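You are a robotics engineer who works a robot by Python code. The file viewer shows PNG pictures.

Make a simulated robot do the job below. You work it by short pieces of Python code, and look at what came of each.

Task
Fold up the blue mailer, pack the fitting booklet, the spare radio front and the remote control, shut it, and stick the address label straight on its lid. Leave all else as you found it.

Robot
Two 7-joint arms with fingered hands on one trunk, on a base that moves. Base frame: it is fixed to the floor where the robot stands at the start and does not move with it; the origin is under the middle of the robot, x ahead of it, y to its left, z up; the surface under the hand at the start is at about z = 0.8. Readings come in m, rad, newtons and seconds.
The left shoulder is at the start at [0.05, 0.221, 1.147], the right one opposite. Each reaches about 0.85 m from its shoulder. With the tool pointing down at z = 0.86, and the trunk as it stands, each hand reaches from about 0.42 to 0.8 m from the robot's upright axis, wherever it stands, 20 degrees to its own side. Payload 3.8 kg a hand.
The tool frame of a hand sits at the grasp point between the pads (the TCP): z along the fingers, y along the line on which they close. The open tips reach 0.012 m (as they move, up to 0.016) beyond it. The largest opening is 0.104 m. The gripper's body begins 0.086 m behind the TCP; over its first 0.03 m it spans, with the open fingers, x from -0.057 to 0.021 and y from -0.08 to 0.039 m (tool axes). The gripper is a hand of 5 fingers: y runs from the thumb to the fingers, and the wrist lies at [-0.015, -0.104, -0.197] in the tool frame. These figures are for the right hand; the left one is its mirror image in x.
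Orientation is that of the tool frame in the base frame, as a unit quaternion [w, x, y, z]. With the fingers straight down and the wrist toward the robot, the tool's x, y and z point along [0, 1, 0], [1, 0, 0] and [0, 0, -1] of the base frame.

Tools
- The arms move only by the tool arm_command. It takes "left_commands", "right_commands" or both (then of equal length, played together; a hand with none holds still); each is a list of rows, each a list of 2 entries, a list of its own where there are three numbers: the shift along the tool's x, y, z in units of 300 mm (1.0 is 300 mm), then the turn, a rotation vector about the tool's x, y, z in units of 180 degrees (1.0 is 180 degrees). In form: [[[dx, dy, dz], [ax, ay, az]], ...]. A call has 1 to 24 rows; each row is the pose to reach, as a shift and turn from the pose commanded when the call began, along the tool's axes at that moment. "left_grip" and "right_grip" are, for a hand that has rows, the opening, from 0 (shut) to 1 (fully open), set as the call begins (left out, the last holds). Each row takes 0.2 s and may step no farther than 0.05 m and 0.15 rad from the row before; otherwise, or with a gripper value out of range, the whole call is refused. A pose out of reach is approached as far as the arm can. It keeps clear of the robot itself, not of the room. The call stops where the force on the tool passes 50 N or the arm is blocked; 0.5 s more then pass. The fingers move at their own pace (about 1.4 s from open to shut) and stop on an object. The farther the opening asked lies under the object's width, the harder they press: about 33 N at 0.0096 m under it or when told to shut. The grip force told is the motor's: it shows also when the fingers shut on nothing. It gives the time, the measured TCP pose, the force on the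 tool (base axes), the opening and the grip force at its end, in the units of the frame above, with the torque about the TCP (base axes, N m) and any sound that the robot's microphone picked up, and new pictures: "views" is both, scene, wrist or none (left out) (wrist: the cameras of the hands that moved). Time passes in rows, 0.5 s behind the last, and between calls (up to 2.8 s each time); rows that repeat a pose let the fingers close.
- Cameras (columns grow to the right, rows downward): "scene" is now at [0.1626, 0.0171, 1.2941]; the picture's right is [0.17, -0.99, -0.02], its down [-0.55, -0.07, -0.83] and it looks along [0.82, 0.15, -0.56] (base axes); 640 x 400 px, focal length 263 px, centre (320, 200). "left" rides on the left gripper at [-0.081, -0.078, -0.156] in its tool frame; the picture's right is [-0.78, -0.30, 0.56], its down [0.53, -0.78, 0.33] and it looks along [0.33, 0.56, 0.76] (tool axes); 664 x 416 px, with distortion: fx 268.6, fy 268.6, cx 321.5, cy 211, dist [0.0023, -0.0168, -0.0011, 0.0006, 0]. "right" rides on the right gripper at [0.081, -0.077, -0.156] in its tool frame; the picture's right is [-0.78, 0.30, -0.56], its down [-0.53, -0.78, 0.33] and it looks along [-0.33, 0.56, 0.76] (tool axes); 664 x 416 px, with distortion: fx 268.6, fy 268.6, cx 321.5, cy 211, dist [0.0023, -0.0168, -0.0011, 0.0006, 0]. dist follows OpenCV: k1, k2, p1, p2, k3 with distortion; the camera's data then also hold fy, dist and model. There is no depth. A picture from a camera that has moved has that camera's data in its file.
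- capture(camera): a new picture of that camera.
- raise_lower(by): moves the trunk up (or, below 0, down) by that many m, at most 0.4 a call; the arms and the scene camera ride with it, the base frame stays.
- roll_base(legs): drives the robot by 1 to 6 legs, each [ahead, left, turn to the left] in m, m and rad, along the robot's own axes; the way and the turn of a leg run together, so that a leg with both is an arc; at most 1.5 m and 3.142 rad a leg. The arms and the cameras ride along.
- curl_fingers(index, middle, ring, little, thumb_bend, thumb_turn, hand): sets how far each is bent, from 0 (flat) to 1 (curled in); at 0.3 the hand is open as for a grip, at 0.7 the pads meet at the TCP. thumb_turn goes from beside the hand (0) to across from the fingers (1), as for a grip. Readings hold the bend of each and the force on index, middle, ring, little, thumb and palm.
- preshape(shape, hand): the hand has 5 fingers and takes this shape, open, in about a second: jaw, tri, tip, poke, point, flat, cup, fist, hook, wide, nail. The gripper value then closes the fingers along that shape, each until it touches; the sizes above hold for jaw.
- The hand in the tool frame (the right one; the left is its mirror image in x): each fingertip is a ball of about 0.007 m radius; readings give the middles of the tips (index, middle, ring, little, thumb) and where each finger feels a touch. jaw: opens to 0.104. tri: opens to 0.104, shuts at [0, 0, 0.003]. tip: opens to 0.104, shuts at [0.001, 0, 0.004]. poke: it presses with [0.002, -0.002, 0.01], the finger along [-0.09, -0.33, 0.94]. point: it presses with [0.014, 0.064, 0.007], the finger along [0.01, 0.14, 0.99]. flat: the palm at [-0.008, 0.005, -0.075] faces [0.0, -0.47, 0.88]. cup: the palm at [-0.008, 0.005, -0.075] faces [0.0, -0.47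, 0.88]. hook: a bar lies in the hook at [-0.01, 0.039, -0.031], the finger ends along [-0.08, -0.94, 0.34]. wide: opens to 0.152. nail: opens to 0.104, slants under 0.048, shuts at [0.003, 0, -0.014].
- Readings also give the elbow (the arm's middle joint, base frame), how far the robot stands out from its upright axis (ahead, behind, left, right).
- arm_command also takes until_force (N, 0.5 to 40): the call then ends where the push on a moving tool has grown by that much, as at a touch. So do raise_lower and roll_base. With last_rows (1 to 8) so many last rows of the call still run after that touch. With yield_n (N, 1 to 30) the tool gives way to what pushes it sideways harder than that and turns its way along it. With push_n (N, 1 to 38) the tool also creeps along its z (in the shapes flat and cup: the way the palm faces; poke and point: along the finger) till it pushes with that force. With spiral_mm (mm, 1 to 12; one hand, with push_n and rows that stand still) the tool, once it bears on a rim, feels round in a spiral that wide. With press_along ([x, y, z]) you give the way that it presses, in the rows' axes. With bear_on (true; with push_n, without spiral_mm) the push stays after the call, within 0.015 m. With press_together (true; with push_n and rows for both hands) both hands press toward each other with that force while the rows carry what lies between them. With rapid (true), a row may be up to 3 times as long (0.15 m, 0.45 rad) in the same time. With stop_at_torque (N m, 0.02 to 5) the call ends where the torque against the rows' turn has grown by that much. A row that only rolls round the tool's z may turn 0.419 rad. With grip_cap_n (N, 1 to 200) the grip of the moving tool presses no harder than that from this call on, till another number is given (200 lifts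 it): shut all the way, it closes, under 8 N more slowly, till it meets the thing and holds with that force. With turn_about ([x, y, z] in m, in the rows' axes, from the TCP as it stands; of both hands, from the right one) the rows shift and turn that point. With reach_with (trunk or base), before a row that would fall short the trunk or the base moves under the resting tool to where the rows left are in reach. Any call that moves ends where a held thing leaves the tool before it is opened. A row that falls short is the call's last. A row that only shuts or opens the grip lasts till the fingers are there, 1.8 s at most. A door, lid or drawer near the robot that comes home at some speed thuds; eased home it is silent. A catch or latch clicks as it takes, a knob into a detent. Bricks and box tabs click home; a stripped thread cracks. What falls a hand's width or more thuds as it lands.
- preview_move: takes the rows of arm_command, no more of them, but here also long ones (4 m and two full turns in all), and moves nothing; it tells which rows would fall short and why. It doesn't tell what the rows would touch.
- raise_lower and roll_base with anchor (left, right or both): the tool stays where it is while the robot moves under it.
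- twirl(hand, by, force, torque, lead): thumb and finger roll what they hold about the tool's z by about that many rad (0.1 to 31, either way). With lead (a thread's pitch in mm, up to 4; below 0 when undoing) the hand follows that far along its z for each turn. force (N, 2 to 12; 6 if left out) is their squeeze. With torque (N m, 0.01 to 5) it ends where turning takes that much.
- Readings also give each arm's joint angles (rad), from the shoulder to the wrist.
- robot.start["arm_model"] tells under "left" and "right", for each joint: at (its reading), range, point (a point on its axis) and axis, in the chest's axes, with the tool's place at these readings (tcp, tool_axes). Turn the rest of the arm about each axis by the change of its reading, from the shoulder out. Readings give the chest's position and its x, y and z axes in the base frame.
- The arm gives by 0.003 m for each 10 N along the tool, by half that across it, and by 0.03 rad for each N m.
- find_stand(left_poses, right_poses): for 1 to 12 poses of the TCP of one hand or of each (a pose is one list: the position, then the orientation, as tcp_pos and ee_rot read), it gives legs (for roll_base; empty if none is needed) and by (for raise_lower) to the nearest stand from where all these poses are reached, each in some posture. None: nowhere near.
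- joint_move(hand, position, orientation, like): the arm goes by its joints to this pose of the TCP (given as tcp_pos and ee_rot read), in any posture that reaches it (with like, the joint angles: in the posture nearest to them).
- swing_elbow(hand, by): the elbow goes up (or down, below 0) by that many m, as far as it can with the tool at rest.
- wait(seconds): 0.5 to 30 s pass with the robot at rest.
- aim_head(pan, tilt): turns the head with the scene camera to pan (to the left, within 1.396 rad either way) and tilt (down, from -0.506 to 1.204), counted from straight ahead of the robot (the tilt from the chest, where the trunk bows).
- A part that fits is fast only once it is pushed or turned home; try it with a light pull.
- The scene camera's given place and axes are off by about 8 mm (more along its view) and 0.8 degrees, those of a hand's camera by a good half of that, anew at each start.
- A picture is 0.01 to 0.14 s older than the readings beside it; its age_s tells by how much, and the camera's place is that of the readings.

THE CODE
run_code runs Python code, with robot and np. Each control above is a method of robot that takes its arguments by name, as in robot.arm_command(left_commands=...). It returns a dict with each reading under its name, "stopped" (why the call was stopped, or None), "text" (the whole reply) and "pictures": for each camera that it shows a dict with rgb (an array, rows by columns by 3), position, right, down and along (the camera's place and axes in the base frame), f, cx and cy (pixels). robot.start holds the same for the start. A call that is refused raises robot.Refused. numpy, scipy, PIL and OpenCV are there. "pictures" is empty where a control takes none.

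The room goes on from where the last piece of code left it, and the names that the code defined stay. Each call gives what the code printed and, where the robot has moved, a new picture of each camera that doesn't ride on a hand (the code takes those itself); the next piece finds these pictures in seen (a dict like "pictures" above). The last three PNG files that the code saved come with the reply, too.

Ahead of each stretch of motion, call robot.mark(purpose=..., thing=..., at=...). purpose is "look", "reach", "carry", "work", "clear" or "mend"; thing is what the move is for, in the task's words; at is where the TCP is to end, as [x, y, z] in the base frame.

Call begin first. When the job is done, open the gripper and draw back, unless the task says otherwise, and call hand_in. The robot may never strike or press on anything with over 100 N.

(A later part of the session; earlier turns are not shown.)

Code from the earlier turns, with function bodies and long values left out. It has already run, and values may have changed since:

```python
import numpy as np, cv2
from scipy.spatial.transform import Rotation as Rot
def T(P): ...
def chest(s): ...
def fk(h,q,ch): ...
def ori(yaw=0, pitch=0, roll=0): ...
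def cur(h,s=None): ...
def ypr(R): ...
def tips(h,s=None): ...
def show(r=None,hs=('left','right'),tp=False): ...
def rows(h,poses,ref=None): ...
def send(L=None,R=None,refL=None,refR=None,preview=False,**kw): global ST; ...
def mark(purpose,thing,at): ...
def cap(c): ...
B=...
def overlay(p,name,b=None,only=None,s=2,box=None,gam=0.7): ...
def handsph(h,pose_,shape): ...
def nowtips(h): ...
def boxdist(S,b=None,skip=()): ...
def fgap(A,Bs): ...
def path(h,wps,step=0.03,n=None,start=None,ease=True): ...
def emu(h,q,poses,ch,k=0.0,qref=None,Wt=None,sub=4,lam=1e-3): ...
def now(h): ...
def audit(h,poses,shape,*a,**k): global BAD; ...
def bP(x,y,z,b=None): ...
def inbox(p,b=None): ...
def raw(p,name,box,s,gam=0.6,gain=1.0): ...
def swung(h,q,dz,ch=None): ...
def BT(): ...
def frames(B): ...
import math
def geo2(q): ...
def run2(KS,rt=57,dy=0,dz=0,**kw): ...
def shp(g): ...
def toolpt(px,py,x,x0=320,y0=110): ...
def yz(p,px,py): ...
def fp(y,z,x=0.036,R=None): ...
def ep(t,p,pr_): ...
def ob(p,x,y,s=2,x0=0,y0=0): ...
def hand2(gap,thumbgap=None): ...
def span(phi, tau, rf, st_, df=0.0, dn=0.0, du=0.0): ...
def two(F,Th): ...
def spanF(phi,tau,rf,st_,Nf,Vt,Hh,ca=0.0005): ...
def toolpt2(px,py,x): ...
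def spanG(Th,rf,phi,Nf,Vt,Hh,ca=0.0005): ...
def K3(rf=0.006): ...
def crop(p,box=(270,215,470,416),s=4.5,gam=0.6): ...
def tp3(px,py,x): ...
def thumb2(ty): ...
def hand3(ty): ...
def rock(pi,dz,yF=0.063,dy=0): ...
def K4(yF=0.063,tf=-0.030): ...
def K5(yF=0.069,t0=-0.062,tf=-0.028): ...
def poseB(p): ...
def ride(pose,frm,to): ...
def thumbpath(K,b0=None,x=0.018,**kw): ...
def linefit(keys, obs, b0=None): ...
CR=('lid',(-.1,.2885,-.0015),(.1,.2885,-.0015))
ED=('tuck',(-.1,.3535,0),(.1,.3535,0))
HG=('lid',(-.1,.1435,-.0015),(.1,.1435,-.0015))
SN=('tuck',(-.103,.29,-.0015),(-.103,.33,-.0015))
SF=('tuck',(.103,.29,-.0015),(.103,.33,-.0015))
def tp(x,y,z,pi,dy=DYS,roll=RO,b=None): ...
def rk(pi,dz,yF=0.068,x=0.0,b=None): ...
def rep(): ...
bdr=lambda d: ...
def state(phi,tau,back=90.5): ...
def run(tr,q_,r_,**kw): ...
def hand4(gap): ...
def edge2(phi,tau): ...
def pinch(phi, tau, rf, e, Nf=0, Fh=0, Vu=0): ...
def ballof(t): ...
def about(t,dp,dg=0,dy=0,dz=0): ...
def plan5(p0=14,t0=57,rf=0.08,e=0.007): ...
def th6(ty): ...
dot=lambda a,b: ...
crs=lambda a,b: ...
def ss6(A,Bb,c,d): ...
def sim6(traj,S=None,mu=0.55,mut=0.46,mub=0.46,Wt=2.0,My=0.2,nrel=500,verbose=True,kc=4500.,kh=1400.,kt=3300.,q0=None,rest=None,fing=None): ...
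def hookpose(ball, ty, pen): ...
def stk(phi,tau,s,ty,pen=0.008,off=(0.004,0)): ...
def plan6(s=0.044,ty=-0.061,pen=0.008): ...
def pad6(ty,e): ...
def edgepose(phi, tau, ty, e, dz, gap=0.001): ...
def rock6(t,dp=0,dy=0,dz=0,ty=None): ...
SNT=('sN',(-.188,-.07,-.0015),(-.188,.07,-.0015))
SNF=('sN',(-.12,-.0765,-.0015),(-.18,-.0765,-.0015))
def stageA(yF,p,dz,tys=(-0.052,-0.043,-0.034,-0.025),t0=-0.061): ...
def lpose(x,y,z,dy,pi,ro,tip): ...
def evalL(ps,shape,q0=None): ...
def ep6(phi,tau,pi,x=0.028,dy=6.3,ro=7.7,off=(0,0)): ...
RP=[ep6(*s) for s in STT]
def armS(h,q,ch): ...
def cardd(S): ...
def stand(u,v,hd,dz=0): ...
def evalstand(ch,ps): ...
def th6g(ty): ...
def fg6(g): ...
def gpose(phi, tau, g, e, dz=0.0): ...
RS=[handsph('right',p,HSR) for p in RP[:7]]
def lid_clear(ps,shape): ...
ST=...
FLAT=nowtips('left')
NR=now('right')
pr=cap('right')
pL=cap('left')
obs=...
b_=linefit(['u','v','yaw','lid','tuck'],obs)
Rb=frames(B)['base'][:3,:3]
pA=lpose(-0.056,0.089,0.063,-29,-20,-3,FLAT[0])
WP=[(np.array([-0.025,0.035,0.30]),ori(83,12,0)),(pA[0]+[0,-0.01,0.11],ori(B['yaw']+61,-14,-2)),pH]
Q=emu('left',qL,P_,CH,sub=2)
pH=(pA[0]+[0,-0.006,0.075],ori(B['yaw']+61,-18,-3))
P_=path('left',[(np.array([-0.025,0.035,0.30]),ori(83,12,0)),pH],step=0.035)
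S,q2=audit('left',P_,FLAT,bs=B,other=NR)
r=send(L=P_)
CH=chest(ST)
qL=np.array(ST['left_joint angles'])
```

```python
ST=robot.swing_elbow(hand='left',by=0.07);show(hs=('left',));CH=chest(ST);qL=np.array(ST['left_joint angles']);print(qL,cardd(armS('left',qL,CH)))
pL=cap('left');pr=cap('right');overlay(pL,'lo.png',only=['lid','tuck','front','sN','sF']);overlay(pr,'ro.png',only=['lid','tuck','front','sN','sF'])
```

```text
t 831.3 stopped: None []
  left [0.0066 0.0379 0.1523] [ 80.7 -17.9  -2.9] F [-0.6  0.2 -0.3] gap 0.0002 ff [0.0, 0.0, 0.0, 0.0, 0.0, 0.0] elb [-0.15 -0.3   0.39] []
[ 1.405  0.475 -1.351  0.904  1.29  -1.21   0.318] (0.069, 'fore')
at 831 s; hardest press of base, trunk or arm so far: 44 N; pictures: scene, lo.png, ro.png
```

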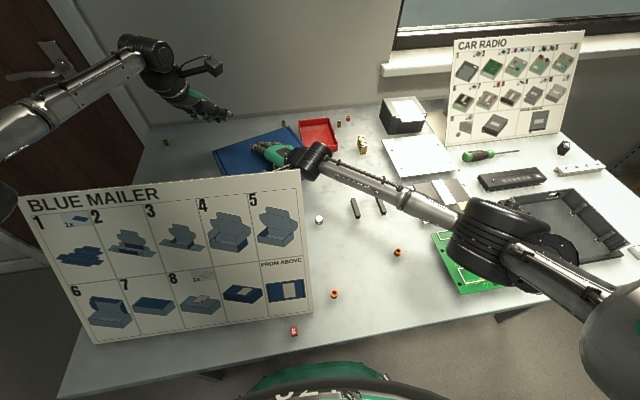

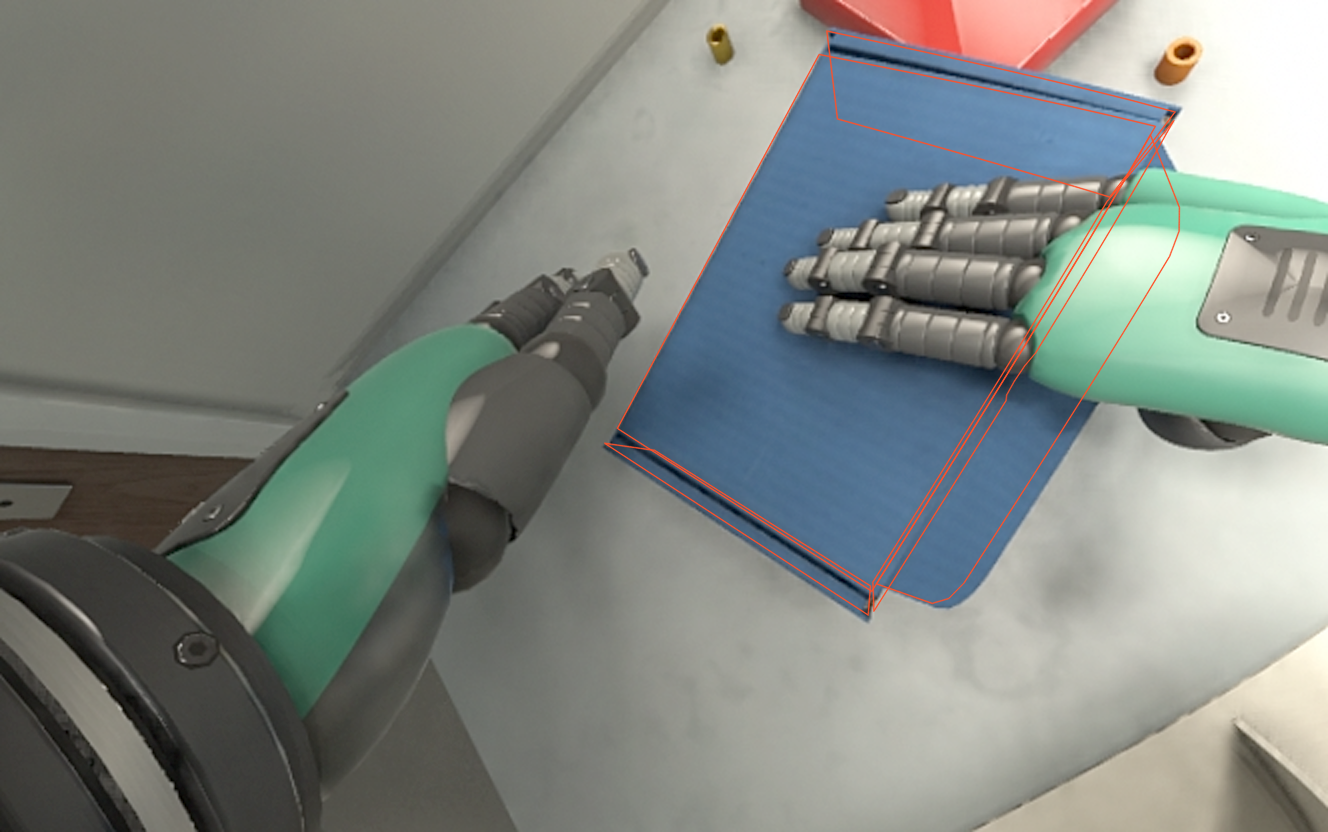

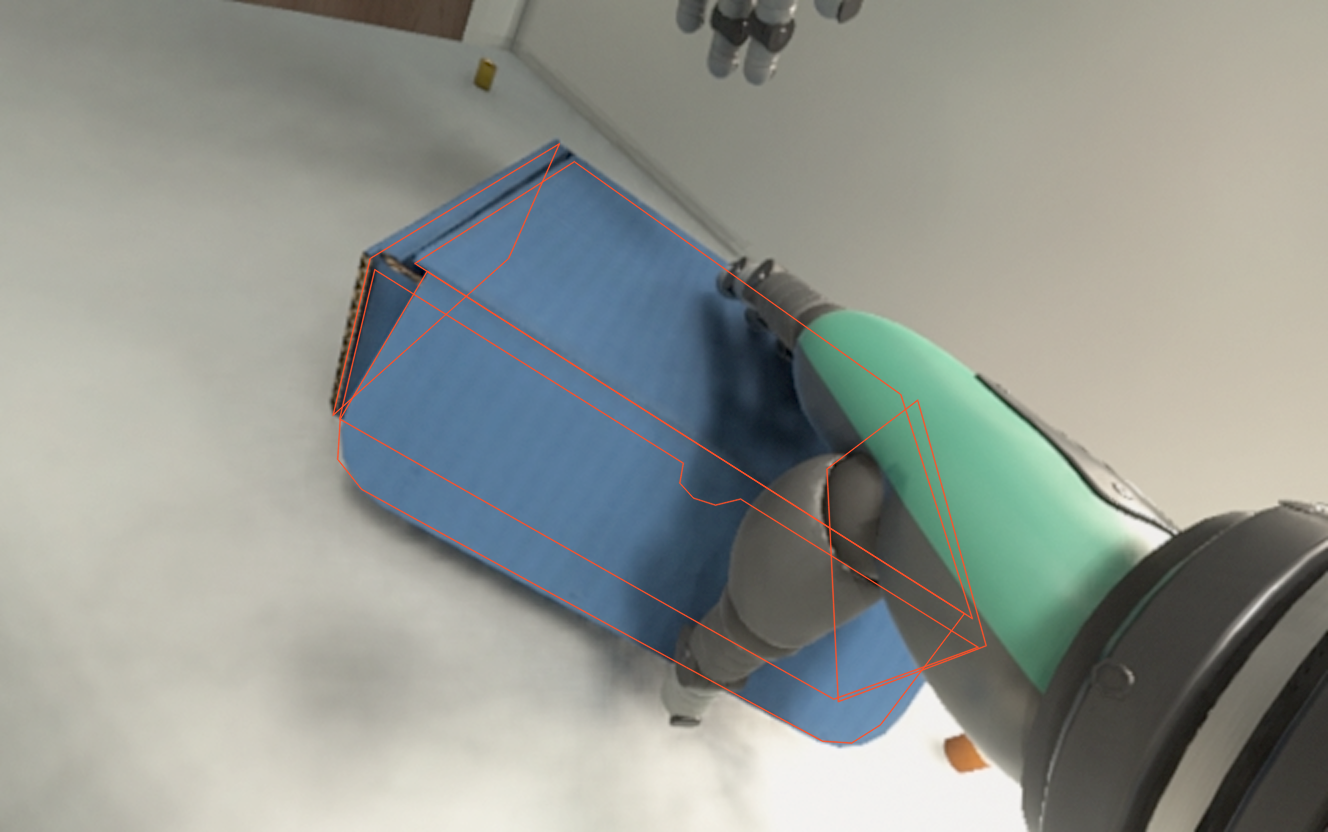

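```python
B.update(tuck=53)
lp=lambda y,z:lpose(-0.056,y,z,-29,-20,-3,FLAT[0])
P_=path('left',[lp(0.090,0.085),lp(0.090,0.064)],step=0.02)+[lp(0.087,0.061),lp(0.0845,0.060)]
S,q2=audit('left',P_,FLAT,bs=B,other=now('right'));assert not BAD
r=send(L=P_);cmdL=P_[-1];show();rep();print('L tips',[inbox(t).round(4).tolist() for t in tips('left')],Rb.T@(np.array(ST['left_ft_force'])@BT()))
CH=chest(ST);qL=np.array(ST['left_joint angles']);print(qL,cardd(armS('left',qL,CH)))
pr=cap('right');overlay(pr,'ro.png',only=['lid','tuck','front','sN','sF'])
```

```text
left err 0.000 {'back': (0.002, 'f0tip', 6), 'lid': (0.003, 'f0tip', 6), 'card': (0.024, 'fore', 6), 'other': (0.026, 'thumbtip', 'f0tip', 6)} min|j6| 1.09 limit j4 0.53 q [ 1.31  0.33 -1.36  0.62  1.31 -1.09  0.18]
t 832.9 stopped: None []
  left [0.0085 0.0423 0.0723] [ 80.2 -20.1  -2.9] F [ 0.   0.1 -0.7] gap 0.0002 ff [0.1, 0.1, 0.0, 0.0, 0.0, 0.0] elb [-0.09 -0.29  0.36] []
  right [0.138  0.003  0.0393] [115.7  15.7   7.7] F [ 1.3 -0.6  6. ] gap 0.1383 ff [0.0, 4.2, 3.3, 0.0, 4.2, 0.0] elb [ 0.44 -0.37  0.26] [('right_touch', [None, [-0.0123, 0.1014, -0.0097], [-0.0276, 0.0921, -0.0159], None, [-0.0285, -0.044, -0.0031]])]
  tips [[0.0015, 0.0217, 0.079], [0.0194, 0.0159, 0.079], [0.0281, -0.1196, 0.0228]] thumb tool [-0.0289 -0.0507 -0.0026] touch [[0.0021, 0.0229, 0.0726], [0.0188, 0.014, 0.074], [0.0273, -0.1134, 0.0252]] Fbox [ 1. -1.  6.]
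L tips [[-0.054, 0.0872, 0.0609], [-0.0705, 0.1048, 0.0526], [-0.0938, 0.1092, 0.0579], [-0.1212, 0.1056, 0.0758], [-0.0451, 0.0478, 0.0981]] [ 0.07792749  0.11801401 -0.7       ]
[ 1.306  0.302 -1.326  0.585  1.29  -1.096  0.154] (0.023, 'fore')
at 833 s; hardest press of base, trunk or arm so far: 44 N; pictures: scene, ro.png
```

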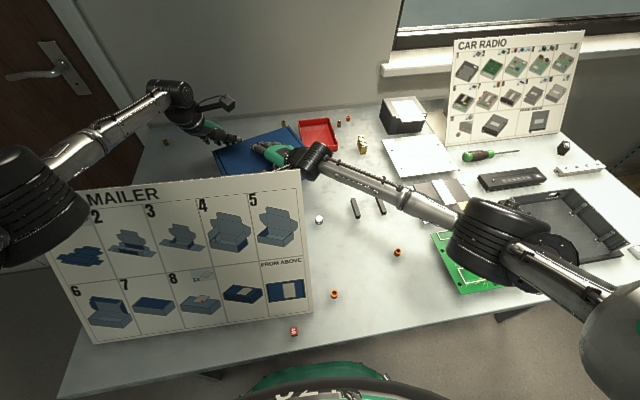

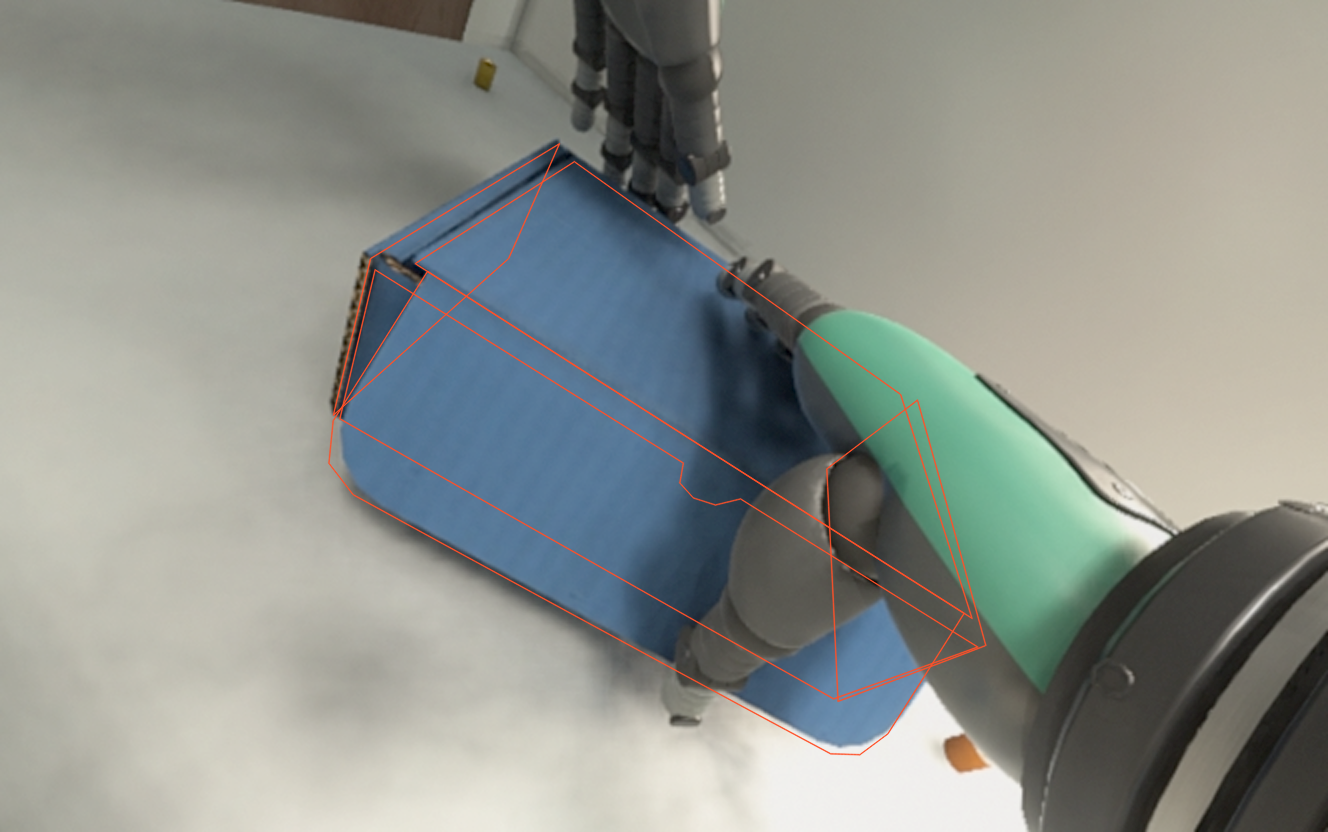

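```python
P_=[lp(y,0.0595) for y in (0.082,0.0795,0.077,0.0745)]
r=send(L=P_,refL=cmdL,until_force=3.0);show();rep()
def repL(): print('  L tips',[inbox(t).round(4).tolist() for t in tips('left')[[0,1,4]]],'F',(Rb.T@(np.array(ST['left_ft_force'])@BT())).round(1),'touch',[inbox(cur('left')[0]+cur('left')[1]@np.array(t)).round(4).tolist() for t in ST.get('left_touch') or [] if t])
repL()
```

```text
t 834.5 stopped: stopped in row 4 (left hand): the force on the tool changed by as much as was asked; the commanded pose now lies on the row's line, as far along as the tool got []
  left [0.0121 0.0357 0.0722] [ 80.6 -19.9  -2.9] F [-0.7  2.6 -0.9] gap 0.0961 ff [2.5, 0.1, 0.0, 0.0, 0.0, 0.0] elb [-0.12 -0.3   0.36] [('left_touch', [[-0.0143, 0.0862, -0.0308], None, None, None, None])]
  right [0.136  0.0042 0.0409] [115.8  16.5   7.6] F [ 2.2 -2.4  3. ] gap 0.1383 ff [0.0, 3.0, 2.3, 0.1, 4.5, 0.0] elb [ 0.44 -0.37  0.26] [('right_touch', [None, [-0.0118, 0.0996, -0.0089], [-0.0271, 0.0922, -0.0141], None, [-0.0294, -0.0446, -0.0031]])]
  tips [[0.0004, 0.0227, 0.0795], [0.0168, 0.0154, 0.081], [0.0279, -0.1179, 0.0243]] thumb tool [-0.0302 -0.0509 -0.0034] touch [[0.0002, 0.0226, 0.0743], [0.0166, 0.0158, 0.0752], [0.0267, -0.1119, 0.0259]] Fbox [ 1.2 -3.   3. ]
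  L tips [[-0.054, 0.0806, 0.0618], [-0.07, 0.0977, 0.0528], [-0.0443, 0.0408, 0.0982]] F [ 0.2  2.7 -0.9] touch [[-0.0556, 0.0725, 0.071]]
at 834 s; hardest press of base, trunk or arm so far: 44 N; pictures: scene
```

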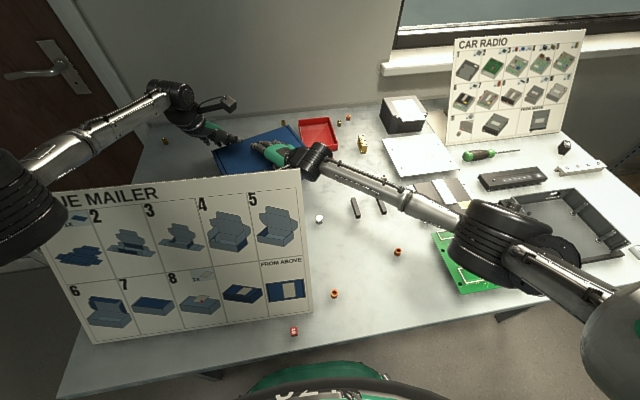

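```python
mark('work','blue mailer tuck flap',RP[-2][0])
ST=robot.curl_fingers(middle=0.0,ring=0.0,hand='right');show();rep();repL();print(ST['right_bend'])
pr=cap('right');pL=cap('left');overlay(pr,'ro.png',only=['lid','tuck','front','sN','sF']);overlay(pL,'lo.png',only=['lid','tuck','front','sN','sF'])
```

```text
t 835.4 stopped: None []
  left [0.0104 0.0365 0.0718] [ 80.4 -19.7  -2.9] F [-1.   2.3  2. ] gap 0.0 ff [2.5, 0.1, 0.0, 0.0, 0.0, 0.0] elb [-0.12 -0.3   0.36] [('left_mean force', [0.01, 2.03, 1.06]), ('left_touch', [[-0.014, 0.084, -0.0302], None, None, None, None])]
  right [0.1375 0.0036 0.0402] [115.7  15.7   7.7] F [ 0.6 -2.  -0.5] gap 0.1411 ff [0.0, 0.0, 0.1, 0.1, 1.6, 0.0] elb [ 0.44 -0.37  0.26] [('right_mean force', [0.01, -1.82, 0.93]), ('right_touch', [None, None, None, None, [-0.0285, -0.0459, -0.0049]])]
  tips [[0.0014, 0.0263, 0.085], [0.0196, 0.0172, 0.0827], [0.029, -0.1215, 0.0249]] thumb tool [-0.0296 -0.053  -0.0046] touch [[0.0274, -0.1149, 0.0273]] Fbox [-0.1 -2.1 -0.5]
  L tips [[-0.0553, 0.0807, 0.0612], [-0.0711, 0.099, 0.0528], [-0.0456, 0.0419, 0.098]] F [-0.2  2.5  2. ] touch [[-0.0582, 0.0719, 0.0711]]
[0.01, 0.0, 0.0, 0.0, 0.32, 1.0]
at 835 s; hardest press of base, trunk or arm so far: 44 N; pictures: scene, ro.png, lo.png
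```

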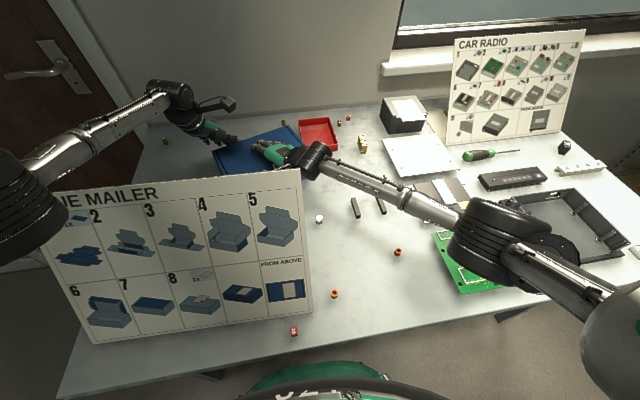

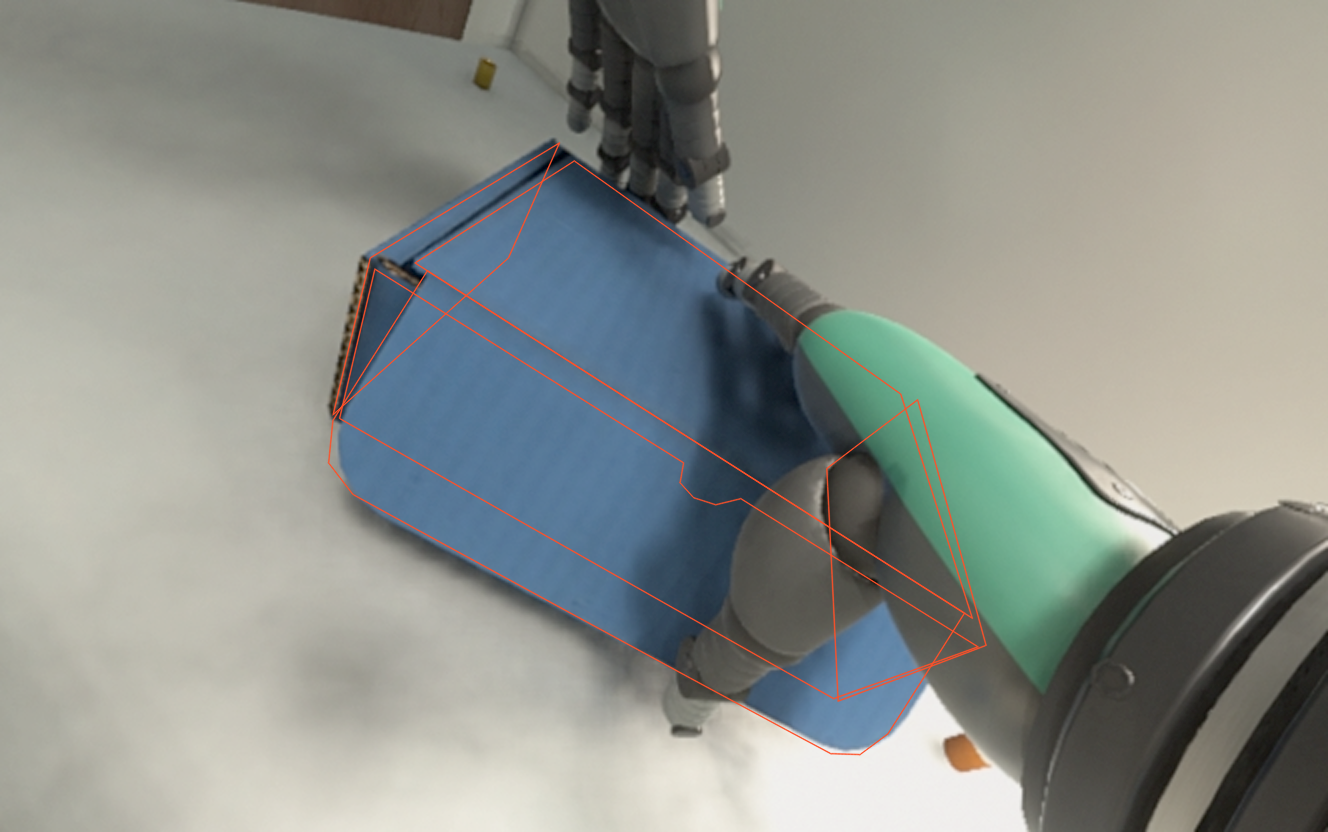

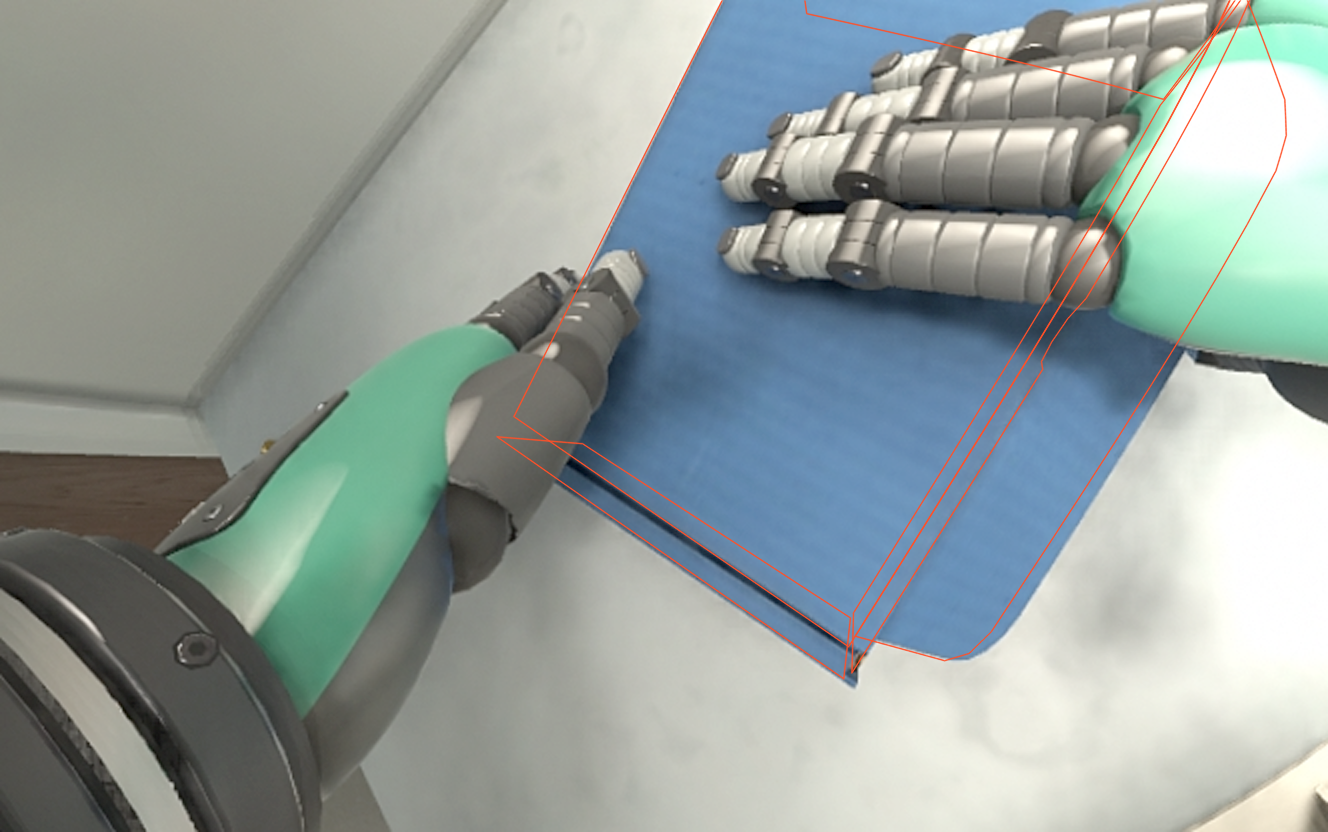

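```python
ST=robot.curl_fingers(thumb_turn=0.0,hand='left');repL();rep();print(ST['left_bend'],nowtips('left'))
pr=cap('right');pL=cap('left')
obs=[ob(pr,400,510)+ED,ob(pr,640,642)+ED,ob(pr,790,728)+ED,ob(pr,378,348)+SN,ob(pr,912,702)+SF,ob(pr,600,172)+HG,ob(pr,700,245)+HG,ob(pr,390,238)+SNT,ob(pr,530,155)+SNT,ob(pr,342,340)+SNF,ob(pr,500,321)+CR,ob(pr,680,426)+CR,
 ob(pL,1050,562)+ED,ob(pL,1160,396)+ED,ob(pL,700,40)+HG,ob(pL,620,208)+HG,ob(pL,600,512)+SNT,ob(pL,830,671)+SNT,ob(pL,910,651)+SN]
b_=linefit(['u','v','yaw','lid','tuck'],obs);print(inbox(np.array([b_['u'],b_['v'],0])))
overlay(pr,'ro.png',b=b_,only=['lid','tuck','front','sN','sF']);overlay(pL,'lo.png',b=b_,only=['lid','tuck','front','sN','sF'])
```

```text
L tips [[-0.0551, 0.0806, 0.0611], [-0.071, 0.0989, 0.0527], [-0.0454, 0.0418, 0.0979]] F [-1.5  2.2  0.6] touch [[-0.0586, 0.0715, 0.0712]]
  tips [[0.002, 0.0253, 0.0852], [0.0197, 0.0171, 0.0828], [0.0291, -0.1216, 0.025]] thumb tool [-0.0296 -0.053  -0.0046] touch [[0.0281, -0.1143, 0.0275]] Fbox [ 1.5 -1.6  0.9]
[0.0, 0.0, 0.0, 0.01, 0.7, 0.0] [[ 0.0118  0.0959 -0.024 ]
 [-0.0113  0.1062 -0.02  ]
 [-0.0335  0.0969 -0.0235]
 [-0.0547  0.0749 -0.0357]
 [ 0.0409  0.0564 -0.0475]]
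{'u': np.float64(0.1181), 'v': np.float64(0.0734), 'yaw': np.float64(19.8658), 'lid': np.float64(85.9893), 'tuck': np.float64(53.0963)} [-4.3 -3.  -0.5 -0.3  1.2 -1.6 -1.  -1.3 -0.3 -0.3  4.1  0.6  1.8  3.   0.6  1.8  0.7  0.5 -1. ]
[ 0.00016226 -0.00043392 -0.0015    ]
at 836 s; hardest press of base, trunk or arm so far: 44 N; pictures: scene, ro.png, lo.png
```

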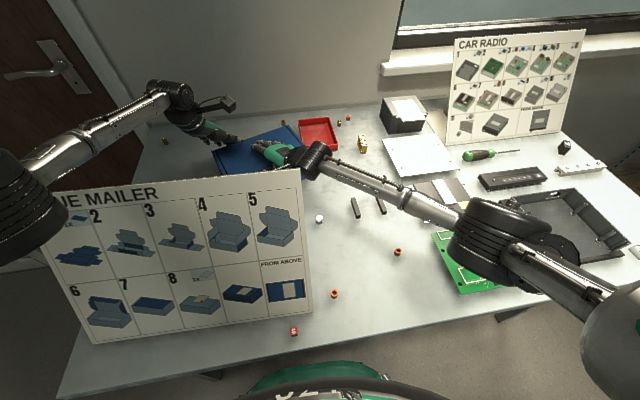

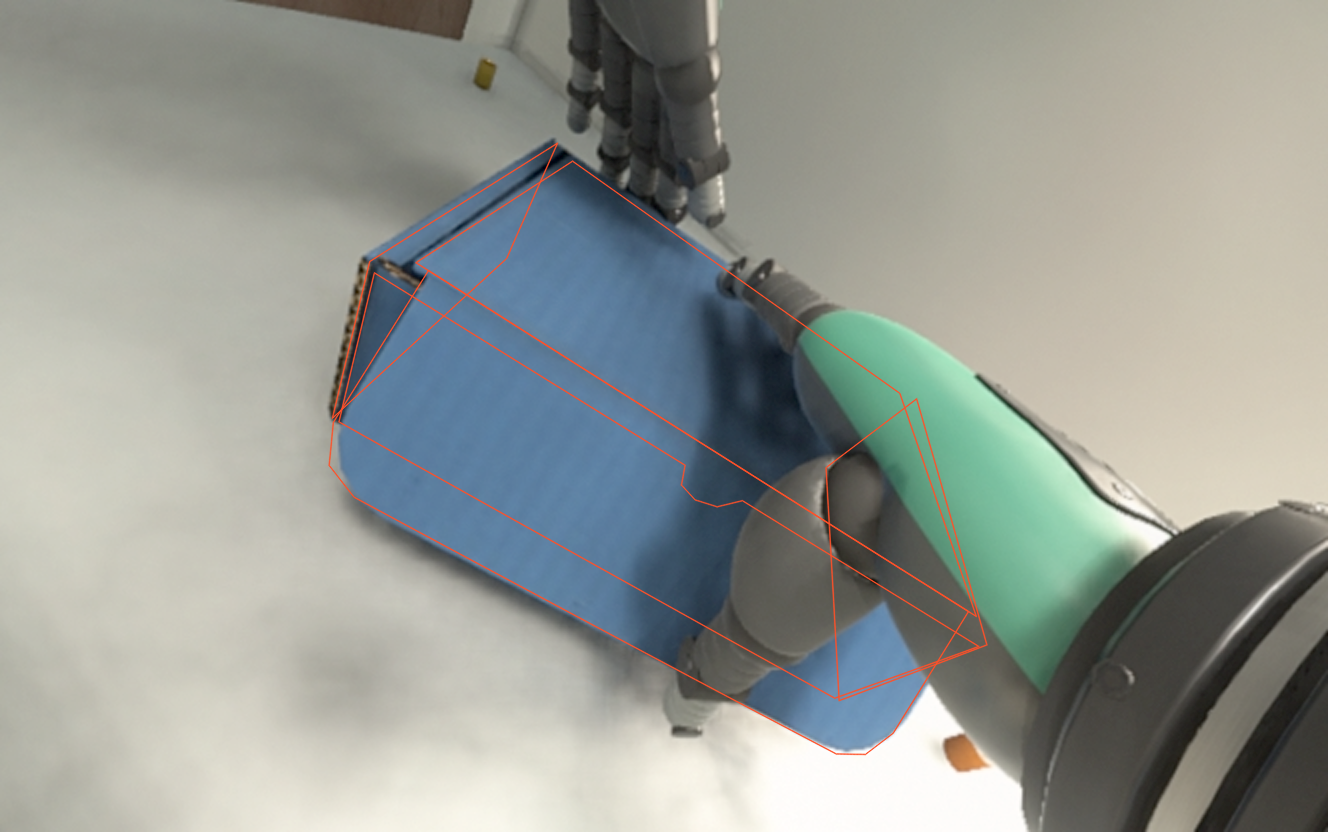

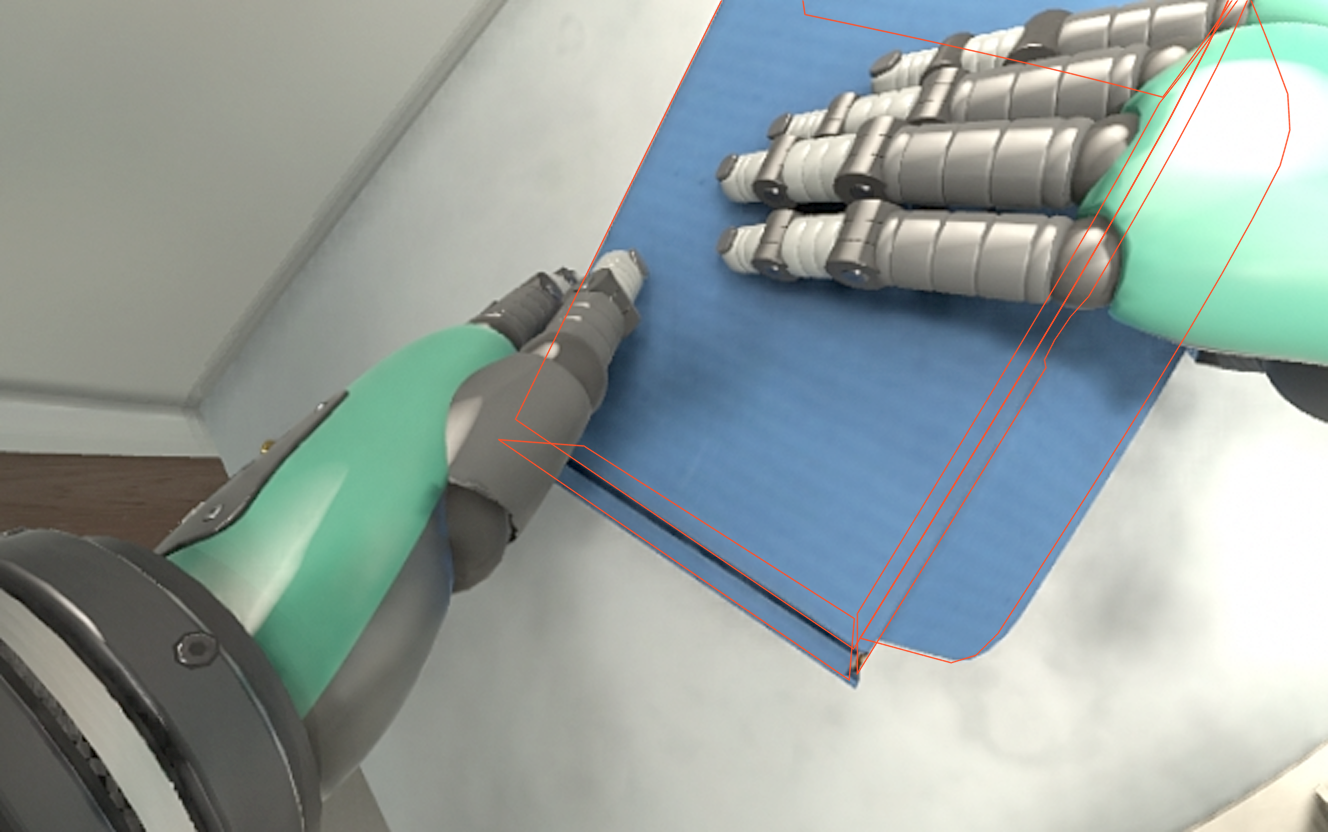

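```python
B.update(b_);Rb=frames(B)['base'][:3,:3]; bx,by,bz=Rb.T
HSR=nowtips('right');TB=np.array([-0.0296,-0.053,-0.0046])
def tb(y,z,pi,x=0.029,dy=5.9,ro=7.7):
    R=ori(B['yaw']+90+dy,pi,ro);return (bP(x,y,z)-R@TB,R)
def tbe(phi,tau,pi,oy=0.004,e=0.006):
    E=edge2(phi,tau);return tb(E[0]-0.0085+oy,E[1]-0.0015-e,pi)
print(edge2(3,53),inbox(tips('right')[4]),ypr(cur('right')[1]))
U1=[tb(-0.1215,0.0225,16.3),tb(-0.120,0.0205,17),tbe(4.5,57,17,0.002),tbe(7,64,16.5,0.004),tbe(10,71,16,0.005),tbe(13,78,15.5,0.005)]
U2=[tbe(17,86,15,0.005),tbe(21,92,15,0.005),tbe(25,97,15,0.005),tbe(29,101,15,0.005),tbe(32,104,14,0.005),tbe(33,108,14,0.005)]
for p in U1+U2: print(inbox(p[0]+p[1]@TB).round(4),[inbox(p[0]+p[1]@t).round(3).tolist() for t in HSR[[0,1,3]]])
bs=[dict(B,back=90,lid=90-a,tuck=b) for a,b in ((3,53),(3,53),(4.5,57),(7,64),(10,71),(13,78),(17,86),(21,92),(25,97),(29,101),(32,104),(33,108))]
S,q2=audit('right',U1+U2,HSR,bs=bs,other=now('left'));print(BAD)
for p,b in zip(U1+U2,bs): print({k:v for k,v in boxdist([s for s in handsph('right',p,HSR) if s[2]!='thumbtip'],b,()).items() if v[0]<0.01})
```

```text
[-0.11158248  0.02779582] [ 0.02791891 -0.12140474  0.02504004] [115.7  15.7   7.7]
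[ 0.029  -0.1215  0.0225] [[-0.019, 0.012, 0.088], [0.003, 0.025, 0.084], [0.042, -0.004, 0.087]]
[ 0.029  -0.12    0.0205] [[-0.018, 0.013, 0.088], [0.004, 0.026, 0.084], [0.043, -0.003, 0.087]]
[ 0.029  -0.1156  0.0223] [[-0.018, 0.017, 0.089], [0.004, 0.03, 0.086], [0.043, 0.002, 0.089]]
[ 0.029  -0.1088  0.0257] [[-0.018, 0.025, 0.092], [0.003, 0.037, 0.088], [0.042, 0.009, 0.091]]
[ 0.029  -0.1028  0.0308] [[-0.019, 0.031, 0.096], [0.003, 0.044, 0.092], [0.042, 0.015, 0.095]]
[ 0.029  -0.0973  0.0362] [[-0.019, 0.037, 0.1], [0.003, 0.05, 0.096], [0.042, 0.022, 0.1]]
[ 0.029  -0.0905  0.0442] [[-0.019, 0.045, 0.107], [0.003, 0.057, 0.103], [0.042, 0.029, 0.107]]
[ 0.029 -0.085  0.053] [[-0.019, 0.05, 0.115], [0.003, 0.063, 0.111], [0.042, 0.034, 0.115]]
[ 0.029 -0.08   0.062] [[-0.019, 0.055, 0.124], [0.003, 0.068, 0.12], [0.042, 0.039, 0.124]]
[ 0.029  -0.0754  0.071 ] [[-0.019, 0.06, 0.133], [0.003, 0.072, 0.129], [0.042, 0.044, 0.133]]
[ 0.029  -0.0716  0.0775] [[-0.02, 0.064, 0.137], [0.002, 0.077, 0.133], [0.041, 0.049, 0.138]]
[ 0.029  -0.0669  0.0787] [[-0.02, 0.069, 0.139], [0.002, 0.082, 0.135], [0.041, 0.054, 0.139]]
right err 0.000 {'front': (-0.008, 'thumbtip', 9), 'lid': (0.001, 'f2tip', 1), 'tuck': (-0.003, 'thumbtip', 4), 'table': (0.014, 'thumbtip', 1), 'other': (0.011, 'f0tip', 'thumbtip', 5)} min|j6| 0.51 limit j2 0.47 q [ 1.11  0.07 -1.17  0.85  0.82 -0.58  0.34]
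[]
{'lid': (0.002, 'f2tip')}
{'lid': (0.001, 'f2tip')}
{'lid': (0.002, 'f2tip')}
{'lid': (0.003, 'f2tip')}
{'lid': (0.005, 'f2tip')}
{'lid': (0.008, 'f2tip')}
{'tuck': (0.009, 'thumb')}
{'tuck': (0.009, 'thumb')}
{'front': (0.009, 'thumb'), 'tuck': (0.009, 'thumb')}
{'tuck': (0.009, 'thumb')}
{'tuck': (0.009, 'thumb')}
{'tuck': (0.008, 'thumb')}
at 836 s; hardest press of base, trunk or arm so far: 44 N; pictures: none, as the robot has not moved
```

```python
r=send(R=U1);cmd=U1[-1];show();rep();repL()
B.update(back=90,lid=77,tuck=78)
pr=cap('right');pL=cap('left');overlay(pr,'ro.png',only=['lid','tuck','front','sN','sF']);overlay(pL,'lo.png',only=['lid','tuck','front','sN','sF'])
```

```text
t 837.9 stopped: None []
  left [0.0099 0.0365 0.0711] [ 80.7 -19.8  -2.9] F [-1.2  2.4  1.7] gap 0.0397 ff [3.5, 0.1, 0.0, 0.0, 0.0, 0.1] elb [-0.12 -0.3   0.36] [('left_touch', [[-0.0127, 0.0855, -0.0297], None, None, None, None])]
  right [0.1301 0.0262 0.0483] [115.6  15.5   7.6] F [ 2.9 -3.9  0.2] gap 0.1444 ff [0.1, 0.1, 0.1, 0.0, 4.0, 0.0] elb [ 0.42 -0.36  0.27] [('right_touch', [None, None, None, None, [-0.0292, -0.0491, -0.0067]])]
  tips [[0.0028, 0.0497, 0.0929], [0.0204, 0.0413, 0.0906], [0.0303, -0.1011, 0.033]] thumb tool [-0.0311 -0.0565 -0.0055] touch [[0.0282, -0.0945, 0.0364]] Fbox [ 1.4 -4.6  0.2]
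  L tips [[-0.0558, 0.0827, 0.0598], [-0.0713, 0.1003, 0.0519], [-0.046, 0.0432, 0.0972]] F [-0.3  2.7  1.7] touch [[-0.059, 0.0749, 0.0692]]
at 840 s; hardest press of base, trunk or arm so far: 44 N; pictures: scene, ro.png, lo.png
```

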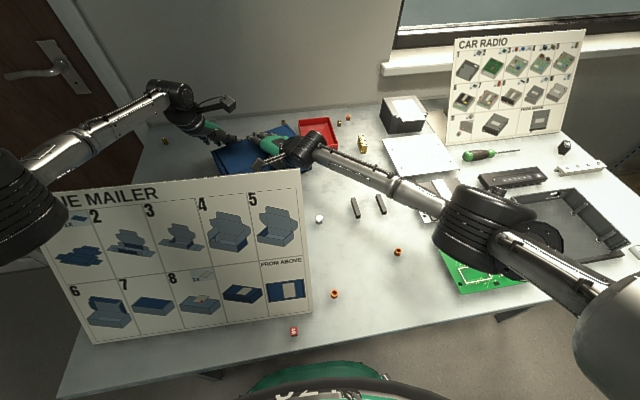

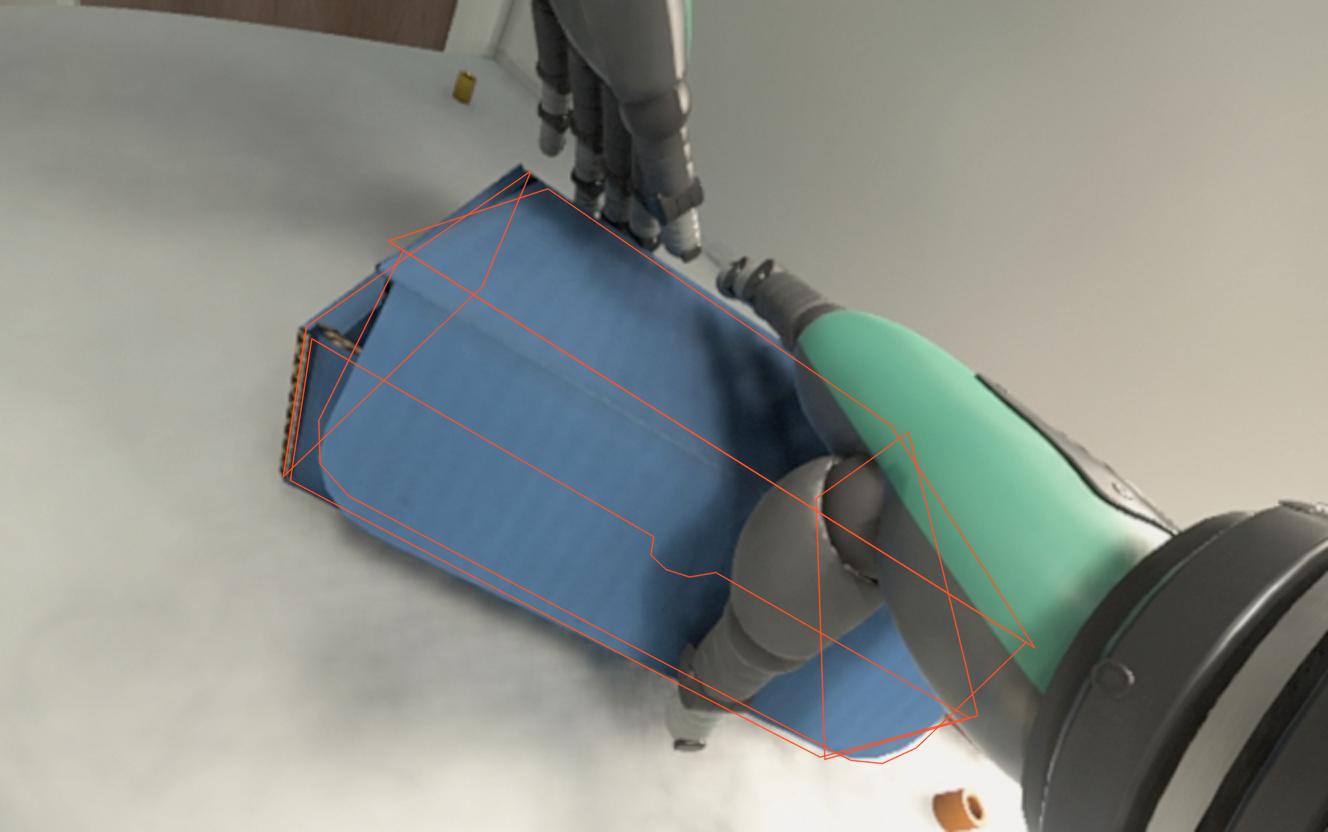

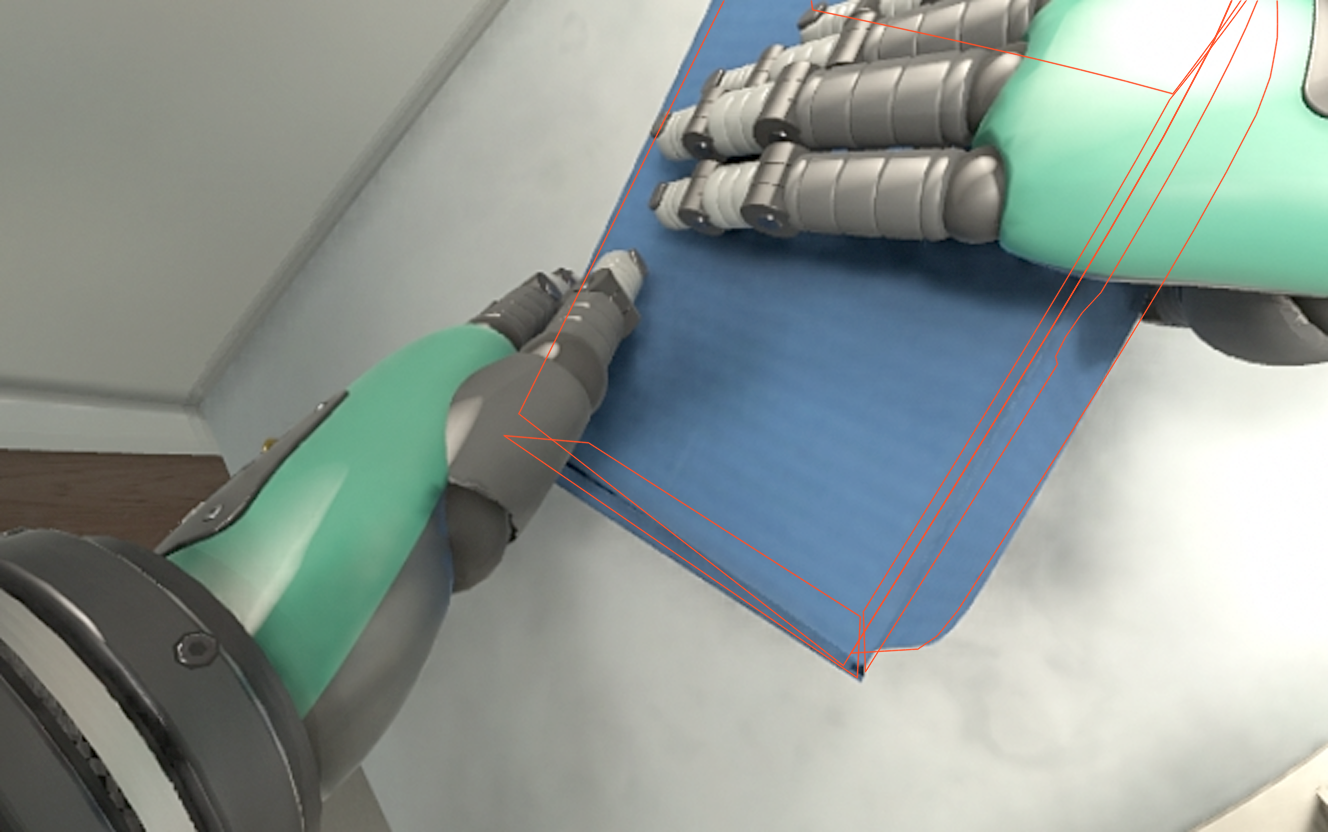

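```python
obs=[ob(pr,400,548)+ED,ob(pr,640,668)+ED,ob(pr,790,735)+ED,ob(pr,360,350)+SN,ob(pr,600,221)+HG,ob(pr,700,287)+HG,ob(pr,330,305)+SNT,ob(pr,500,183)+SNT,ob(pr,290,400)+SNF,ob(pr,500,343)+CR,ob(pr,680,446)+CR,
 ob(pL,1020,520)+ED,ob(pL,1120,350)+ED,ob(pL,690,45)+HG,ob(pL,620,200)+HG,ob(pL,600,513)+SNT,ob(pL,830,662)+SNT,ob(pL,960,462)+CR]
b_=linefit(['u','v','yaw','lid','tuck'],obs);print(inbox(np.array([b_['u'],b_['v'],0])))
U2=[tb(y+0.004,z+0.003,pi) for y,z,pi in ((-0.0975,0.038,15.5),(-0.094,0.044,15.5),(-0.0905,0.051,15.5),(-0.0875,0.058,15.5),(-0.085,0.065,15.5),(-0.083,0.071,15.5),(-0.0815,0.077,15.5))]
pl0,Rl0=cur('left');cp=bP(-0.059,0.075,0.069);ax=np.array([math.cos(math.radians(80.7)),math.sin(math.radians(80.7)),0])
def lroll(f):
    Q=Rot.from_rotvec(ax*math.radians(-6)*f).as_matrix();return (cp+Q@(pl0-cp)+f*(0.003*bz-0.001*by),Q@Rl0)
LU=[lroll((i+1)/7) for i in range(7)];FLAT=nowtips('left');print(ypr(LU[-1][1]),[inbox(LU[-1][0]+LU[-1][1]@(t*[-1,1,1])).round(4).tolist() for t in FLAT])
CH=chest(ST);S,q2=audit('left',LU,FLAT,bs=dict(b_,lid=58,tuck=104),other=handsph('right',U2[-1],HSR));print(BAD)
r=robot.preview_move(left_commands=rows('left',LU),right_commands=rows('right',U2,cmd));print(r['text'])
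```

```text
{'u': np.float64(0.1163), 'v': np.float64(0.0755), 'yaw': np.float64(21.4453), 'lid': np.float64(80.396), 'tuck': np.float64(72.6965)} [-0.7  0.5 -1.4 -0.5  0.3 -0.2 -0.5  0.7  0.4  1.3 -0.4  0.5  0.6  0.8  1.9 -0.7 -0.3 -1.5]
[-0.00096445  0.00263401 -0.0015    ]
[ 80.7 -19.8  -8.9] [[-0.0549, 0.0813, 0.0628], [-0.0696, 0.0984, 0.0525], [-0.0933, 0.1029, 0.0555], [-0.1222, 0.1001, 0.0709], [-0.0487, 0.0437, 0.1028]]
left err 0.000 {'back': (-0.003, 'f0tip', 2), 'lid': (-0.003, 'thumbtip', 0), 'card': (0.02, 'fore', 5), 'other': (0.037, 'thumbtip', 'f0tip', 4)} min|j6| 1.07 limit j4 0.64 q [ 1.3   0.39 -1.35  0.68  1.41 -1.07  0.16]
[]
every row is in reach
left fingertips at the last pose, as now bent (base frame): [[0.796, 0.089, 0.864], [0.786, 0.108, 0.853], [0.764, 0.118, 0.857], [0.735, 0.122, 0.872], [0.795, 0.051, 0.903]]
right fingertips at the last pose, as now bent (base frame): [[0.825, 0.061, 0.945], [0.849, 0.069, 0.94], [0.865, 0.058, 0.939], [0.882, 0.034, 0.944], [0.847, -0.083, 0.88]]
at 844 s; hardest press of base, trunk or arm so far: 44 N; pictures: scene
```

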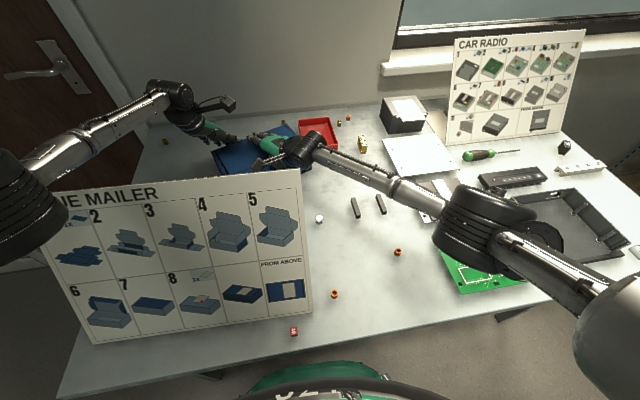

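```python
r=send(L=LU,R=U2,refR=cmd);cmd=U2[-1];show();rep();repL()
B0=dict(B);B.update(b_);B.update(lid=60,tuck=100)
pr=cap('right');pL=cap('left');raw(pr,'r.png',(0,0,664,416),2);raw(pL,'l.png',(0,0,664,416),2)
```

```text
t 848.8 stopped: None []
  left [0.0113 0.0369 0.0721] [ 80.7 -20.2  -8.8] F [-2.2  3.6 -0.1] gap 0.0404 ff [3.5, 0.1, 0.0, 0.0, 0.0, 0.1] elb [-0.12 -0.3   0.35] [('left_touch', [[-0.0126, 0.0848, -0.0298], None, None, None, None])]
  right [0.1246 0.0454 0.0939] [115.7  15.7   7.6] F [ 2.4 -2.5  0.3] gap 0.1438 ff [0.0, 0.0, 0.0, 0.1, 3.1, 0.0] elb [ 0.41 -0.34  0.29] [('right_touch', [None, None, None, None, [-0.0294, -0.0481, -0.0069]])]
  tips [[0.0039, 0.0695, 0.1389], [0.0216, 0.0611, 0.1365], [0.0322, -0.0806, 0.0783]] thumb tool [-0.0317 -0.0561 -0.0053] touch [[0.0297, -0.0735, 0.0822]] Fbox [ 1.4 -3.2  0.3]
  L tips [[-0.0535, 0.0821, 0.0615], [-0.0683, 0.0991, 0.0512], [-0.0471, 0.0447, 0.1017]] F [-0.9  4.1 -0.1] touch [[-0.058, 0.0743, 0.0713]]
at 849 s; hardest press of base, trunk or arm so far: 44 N; pictures: scene, r.png, l.png
```

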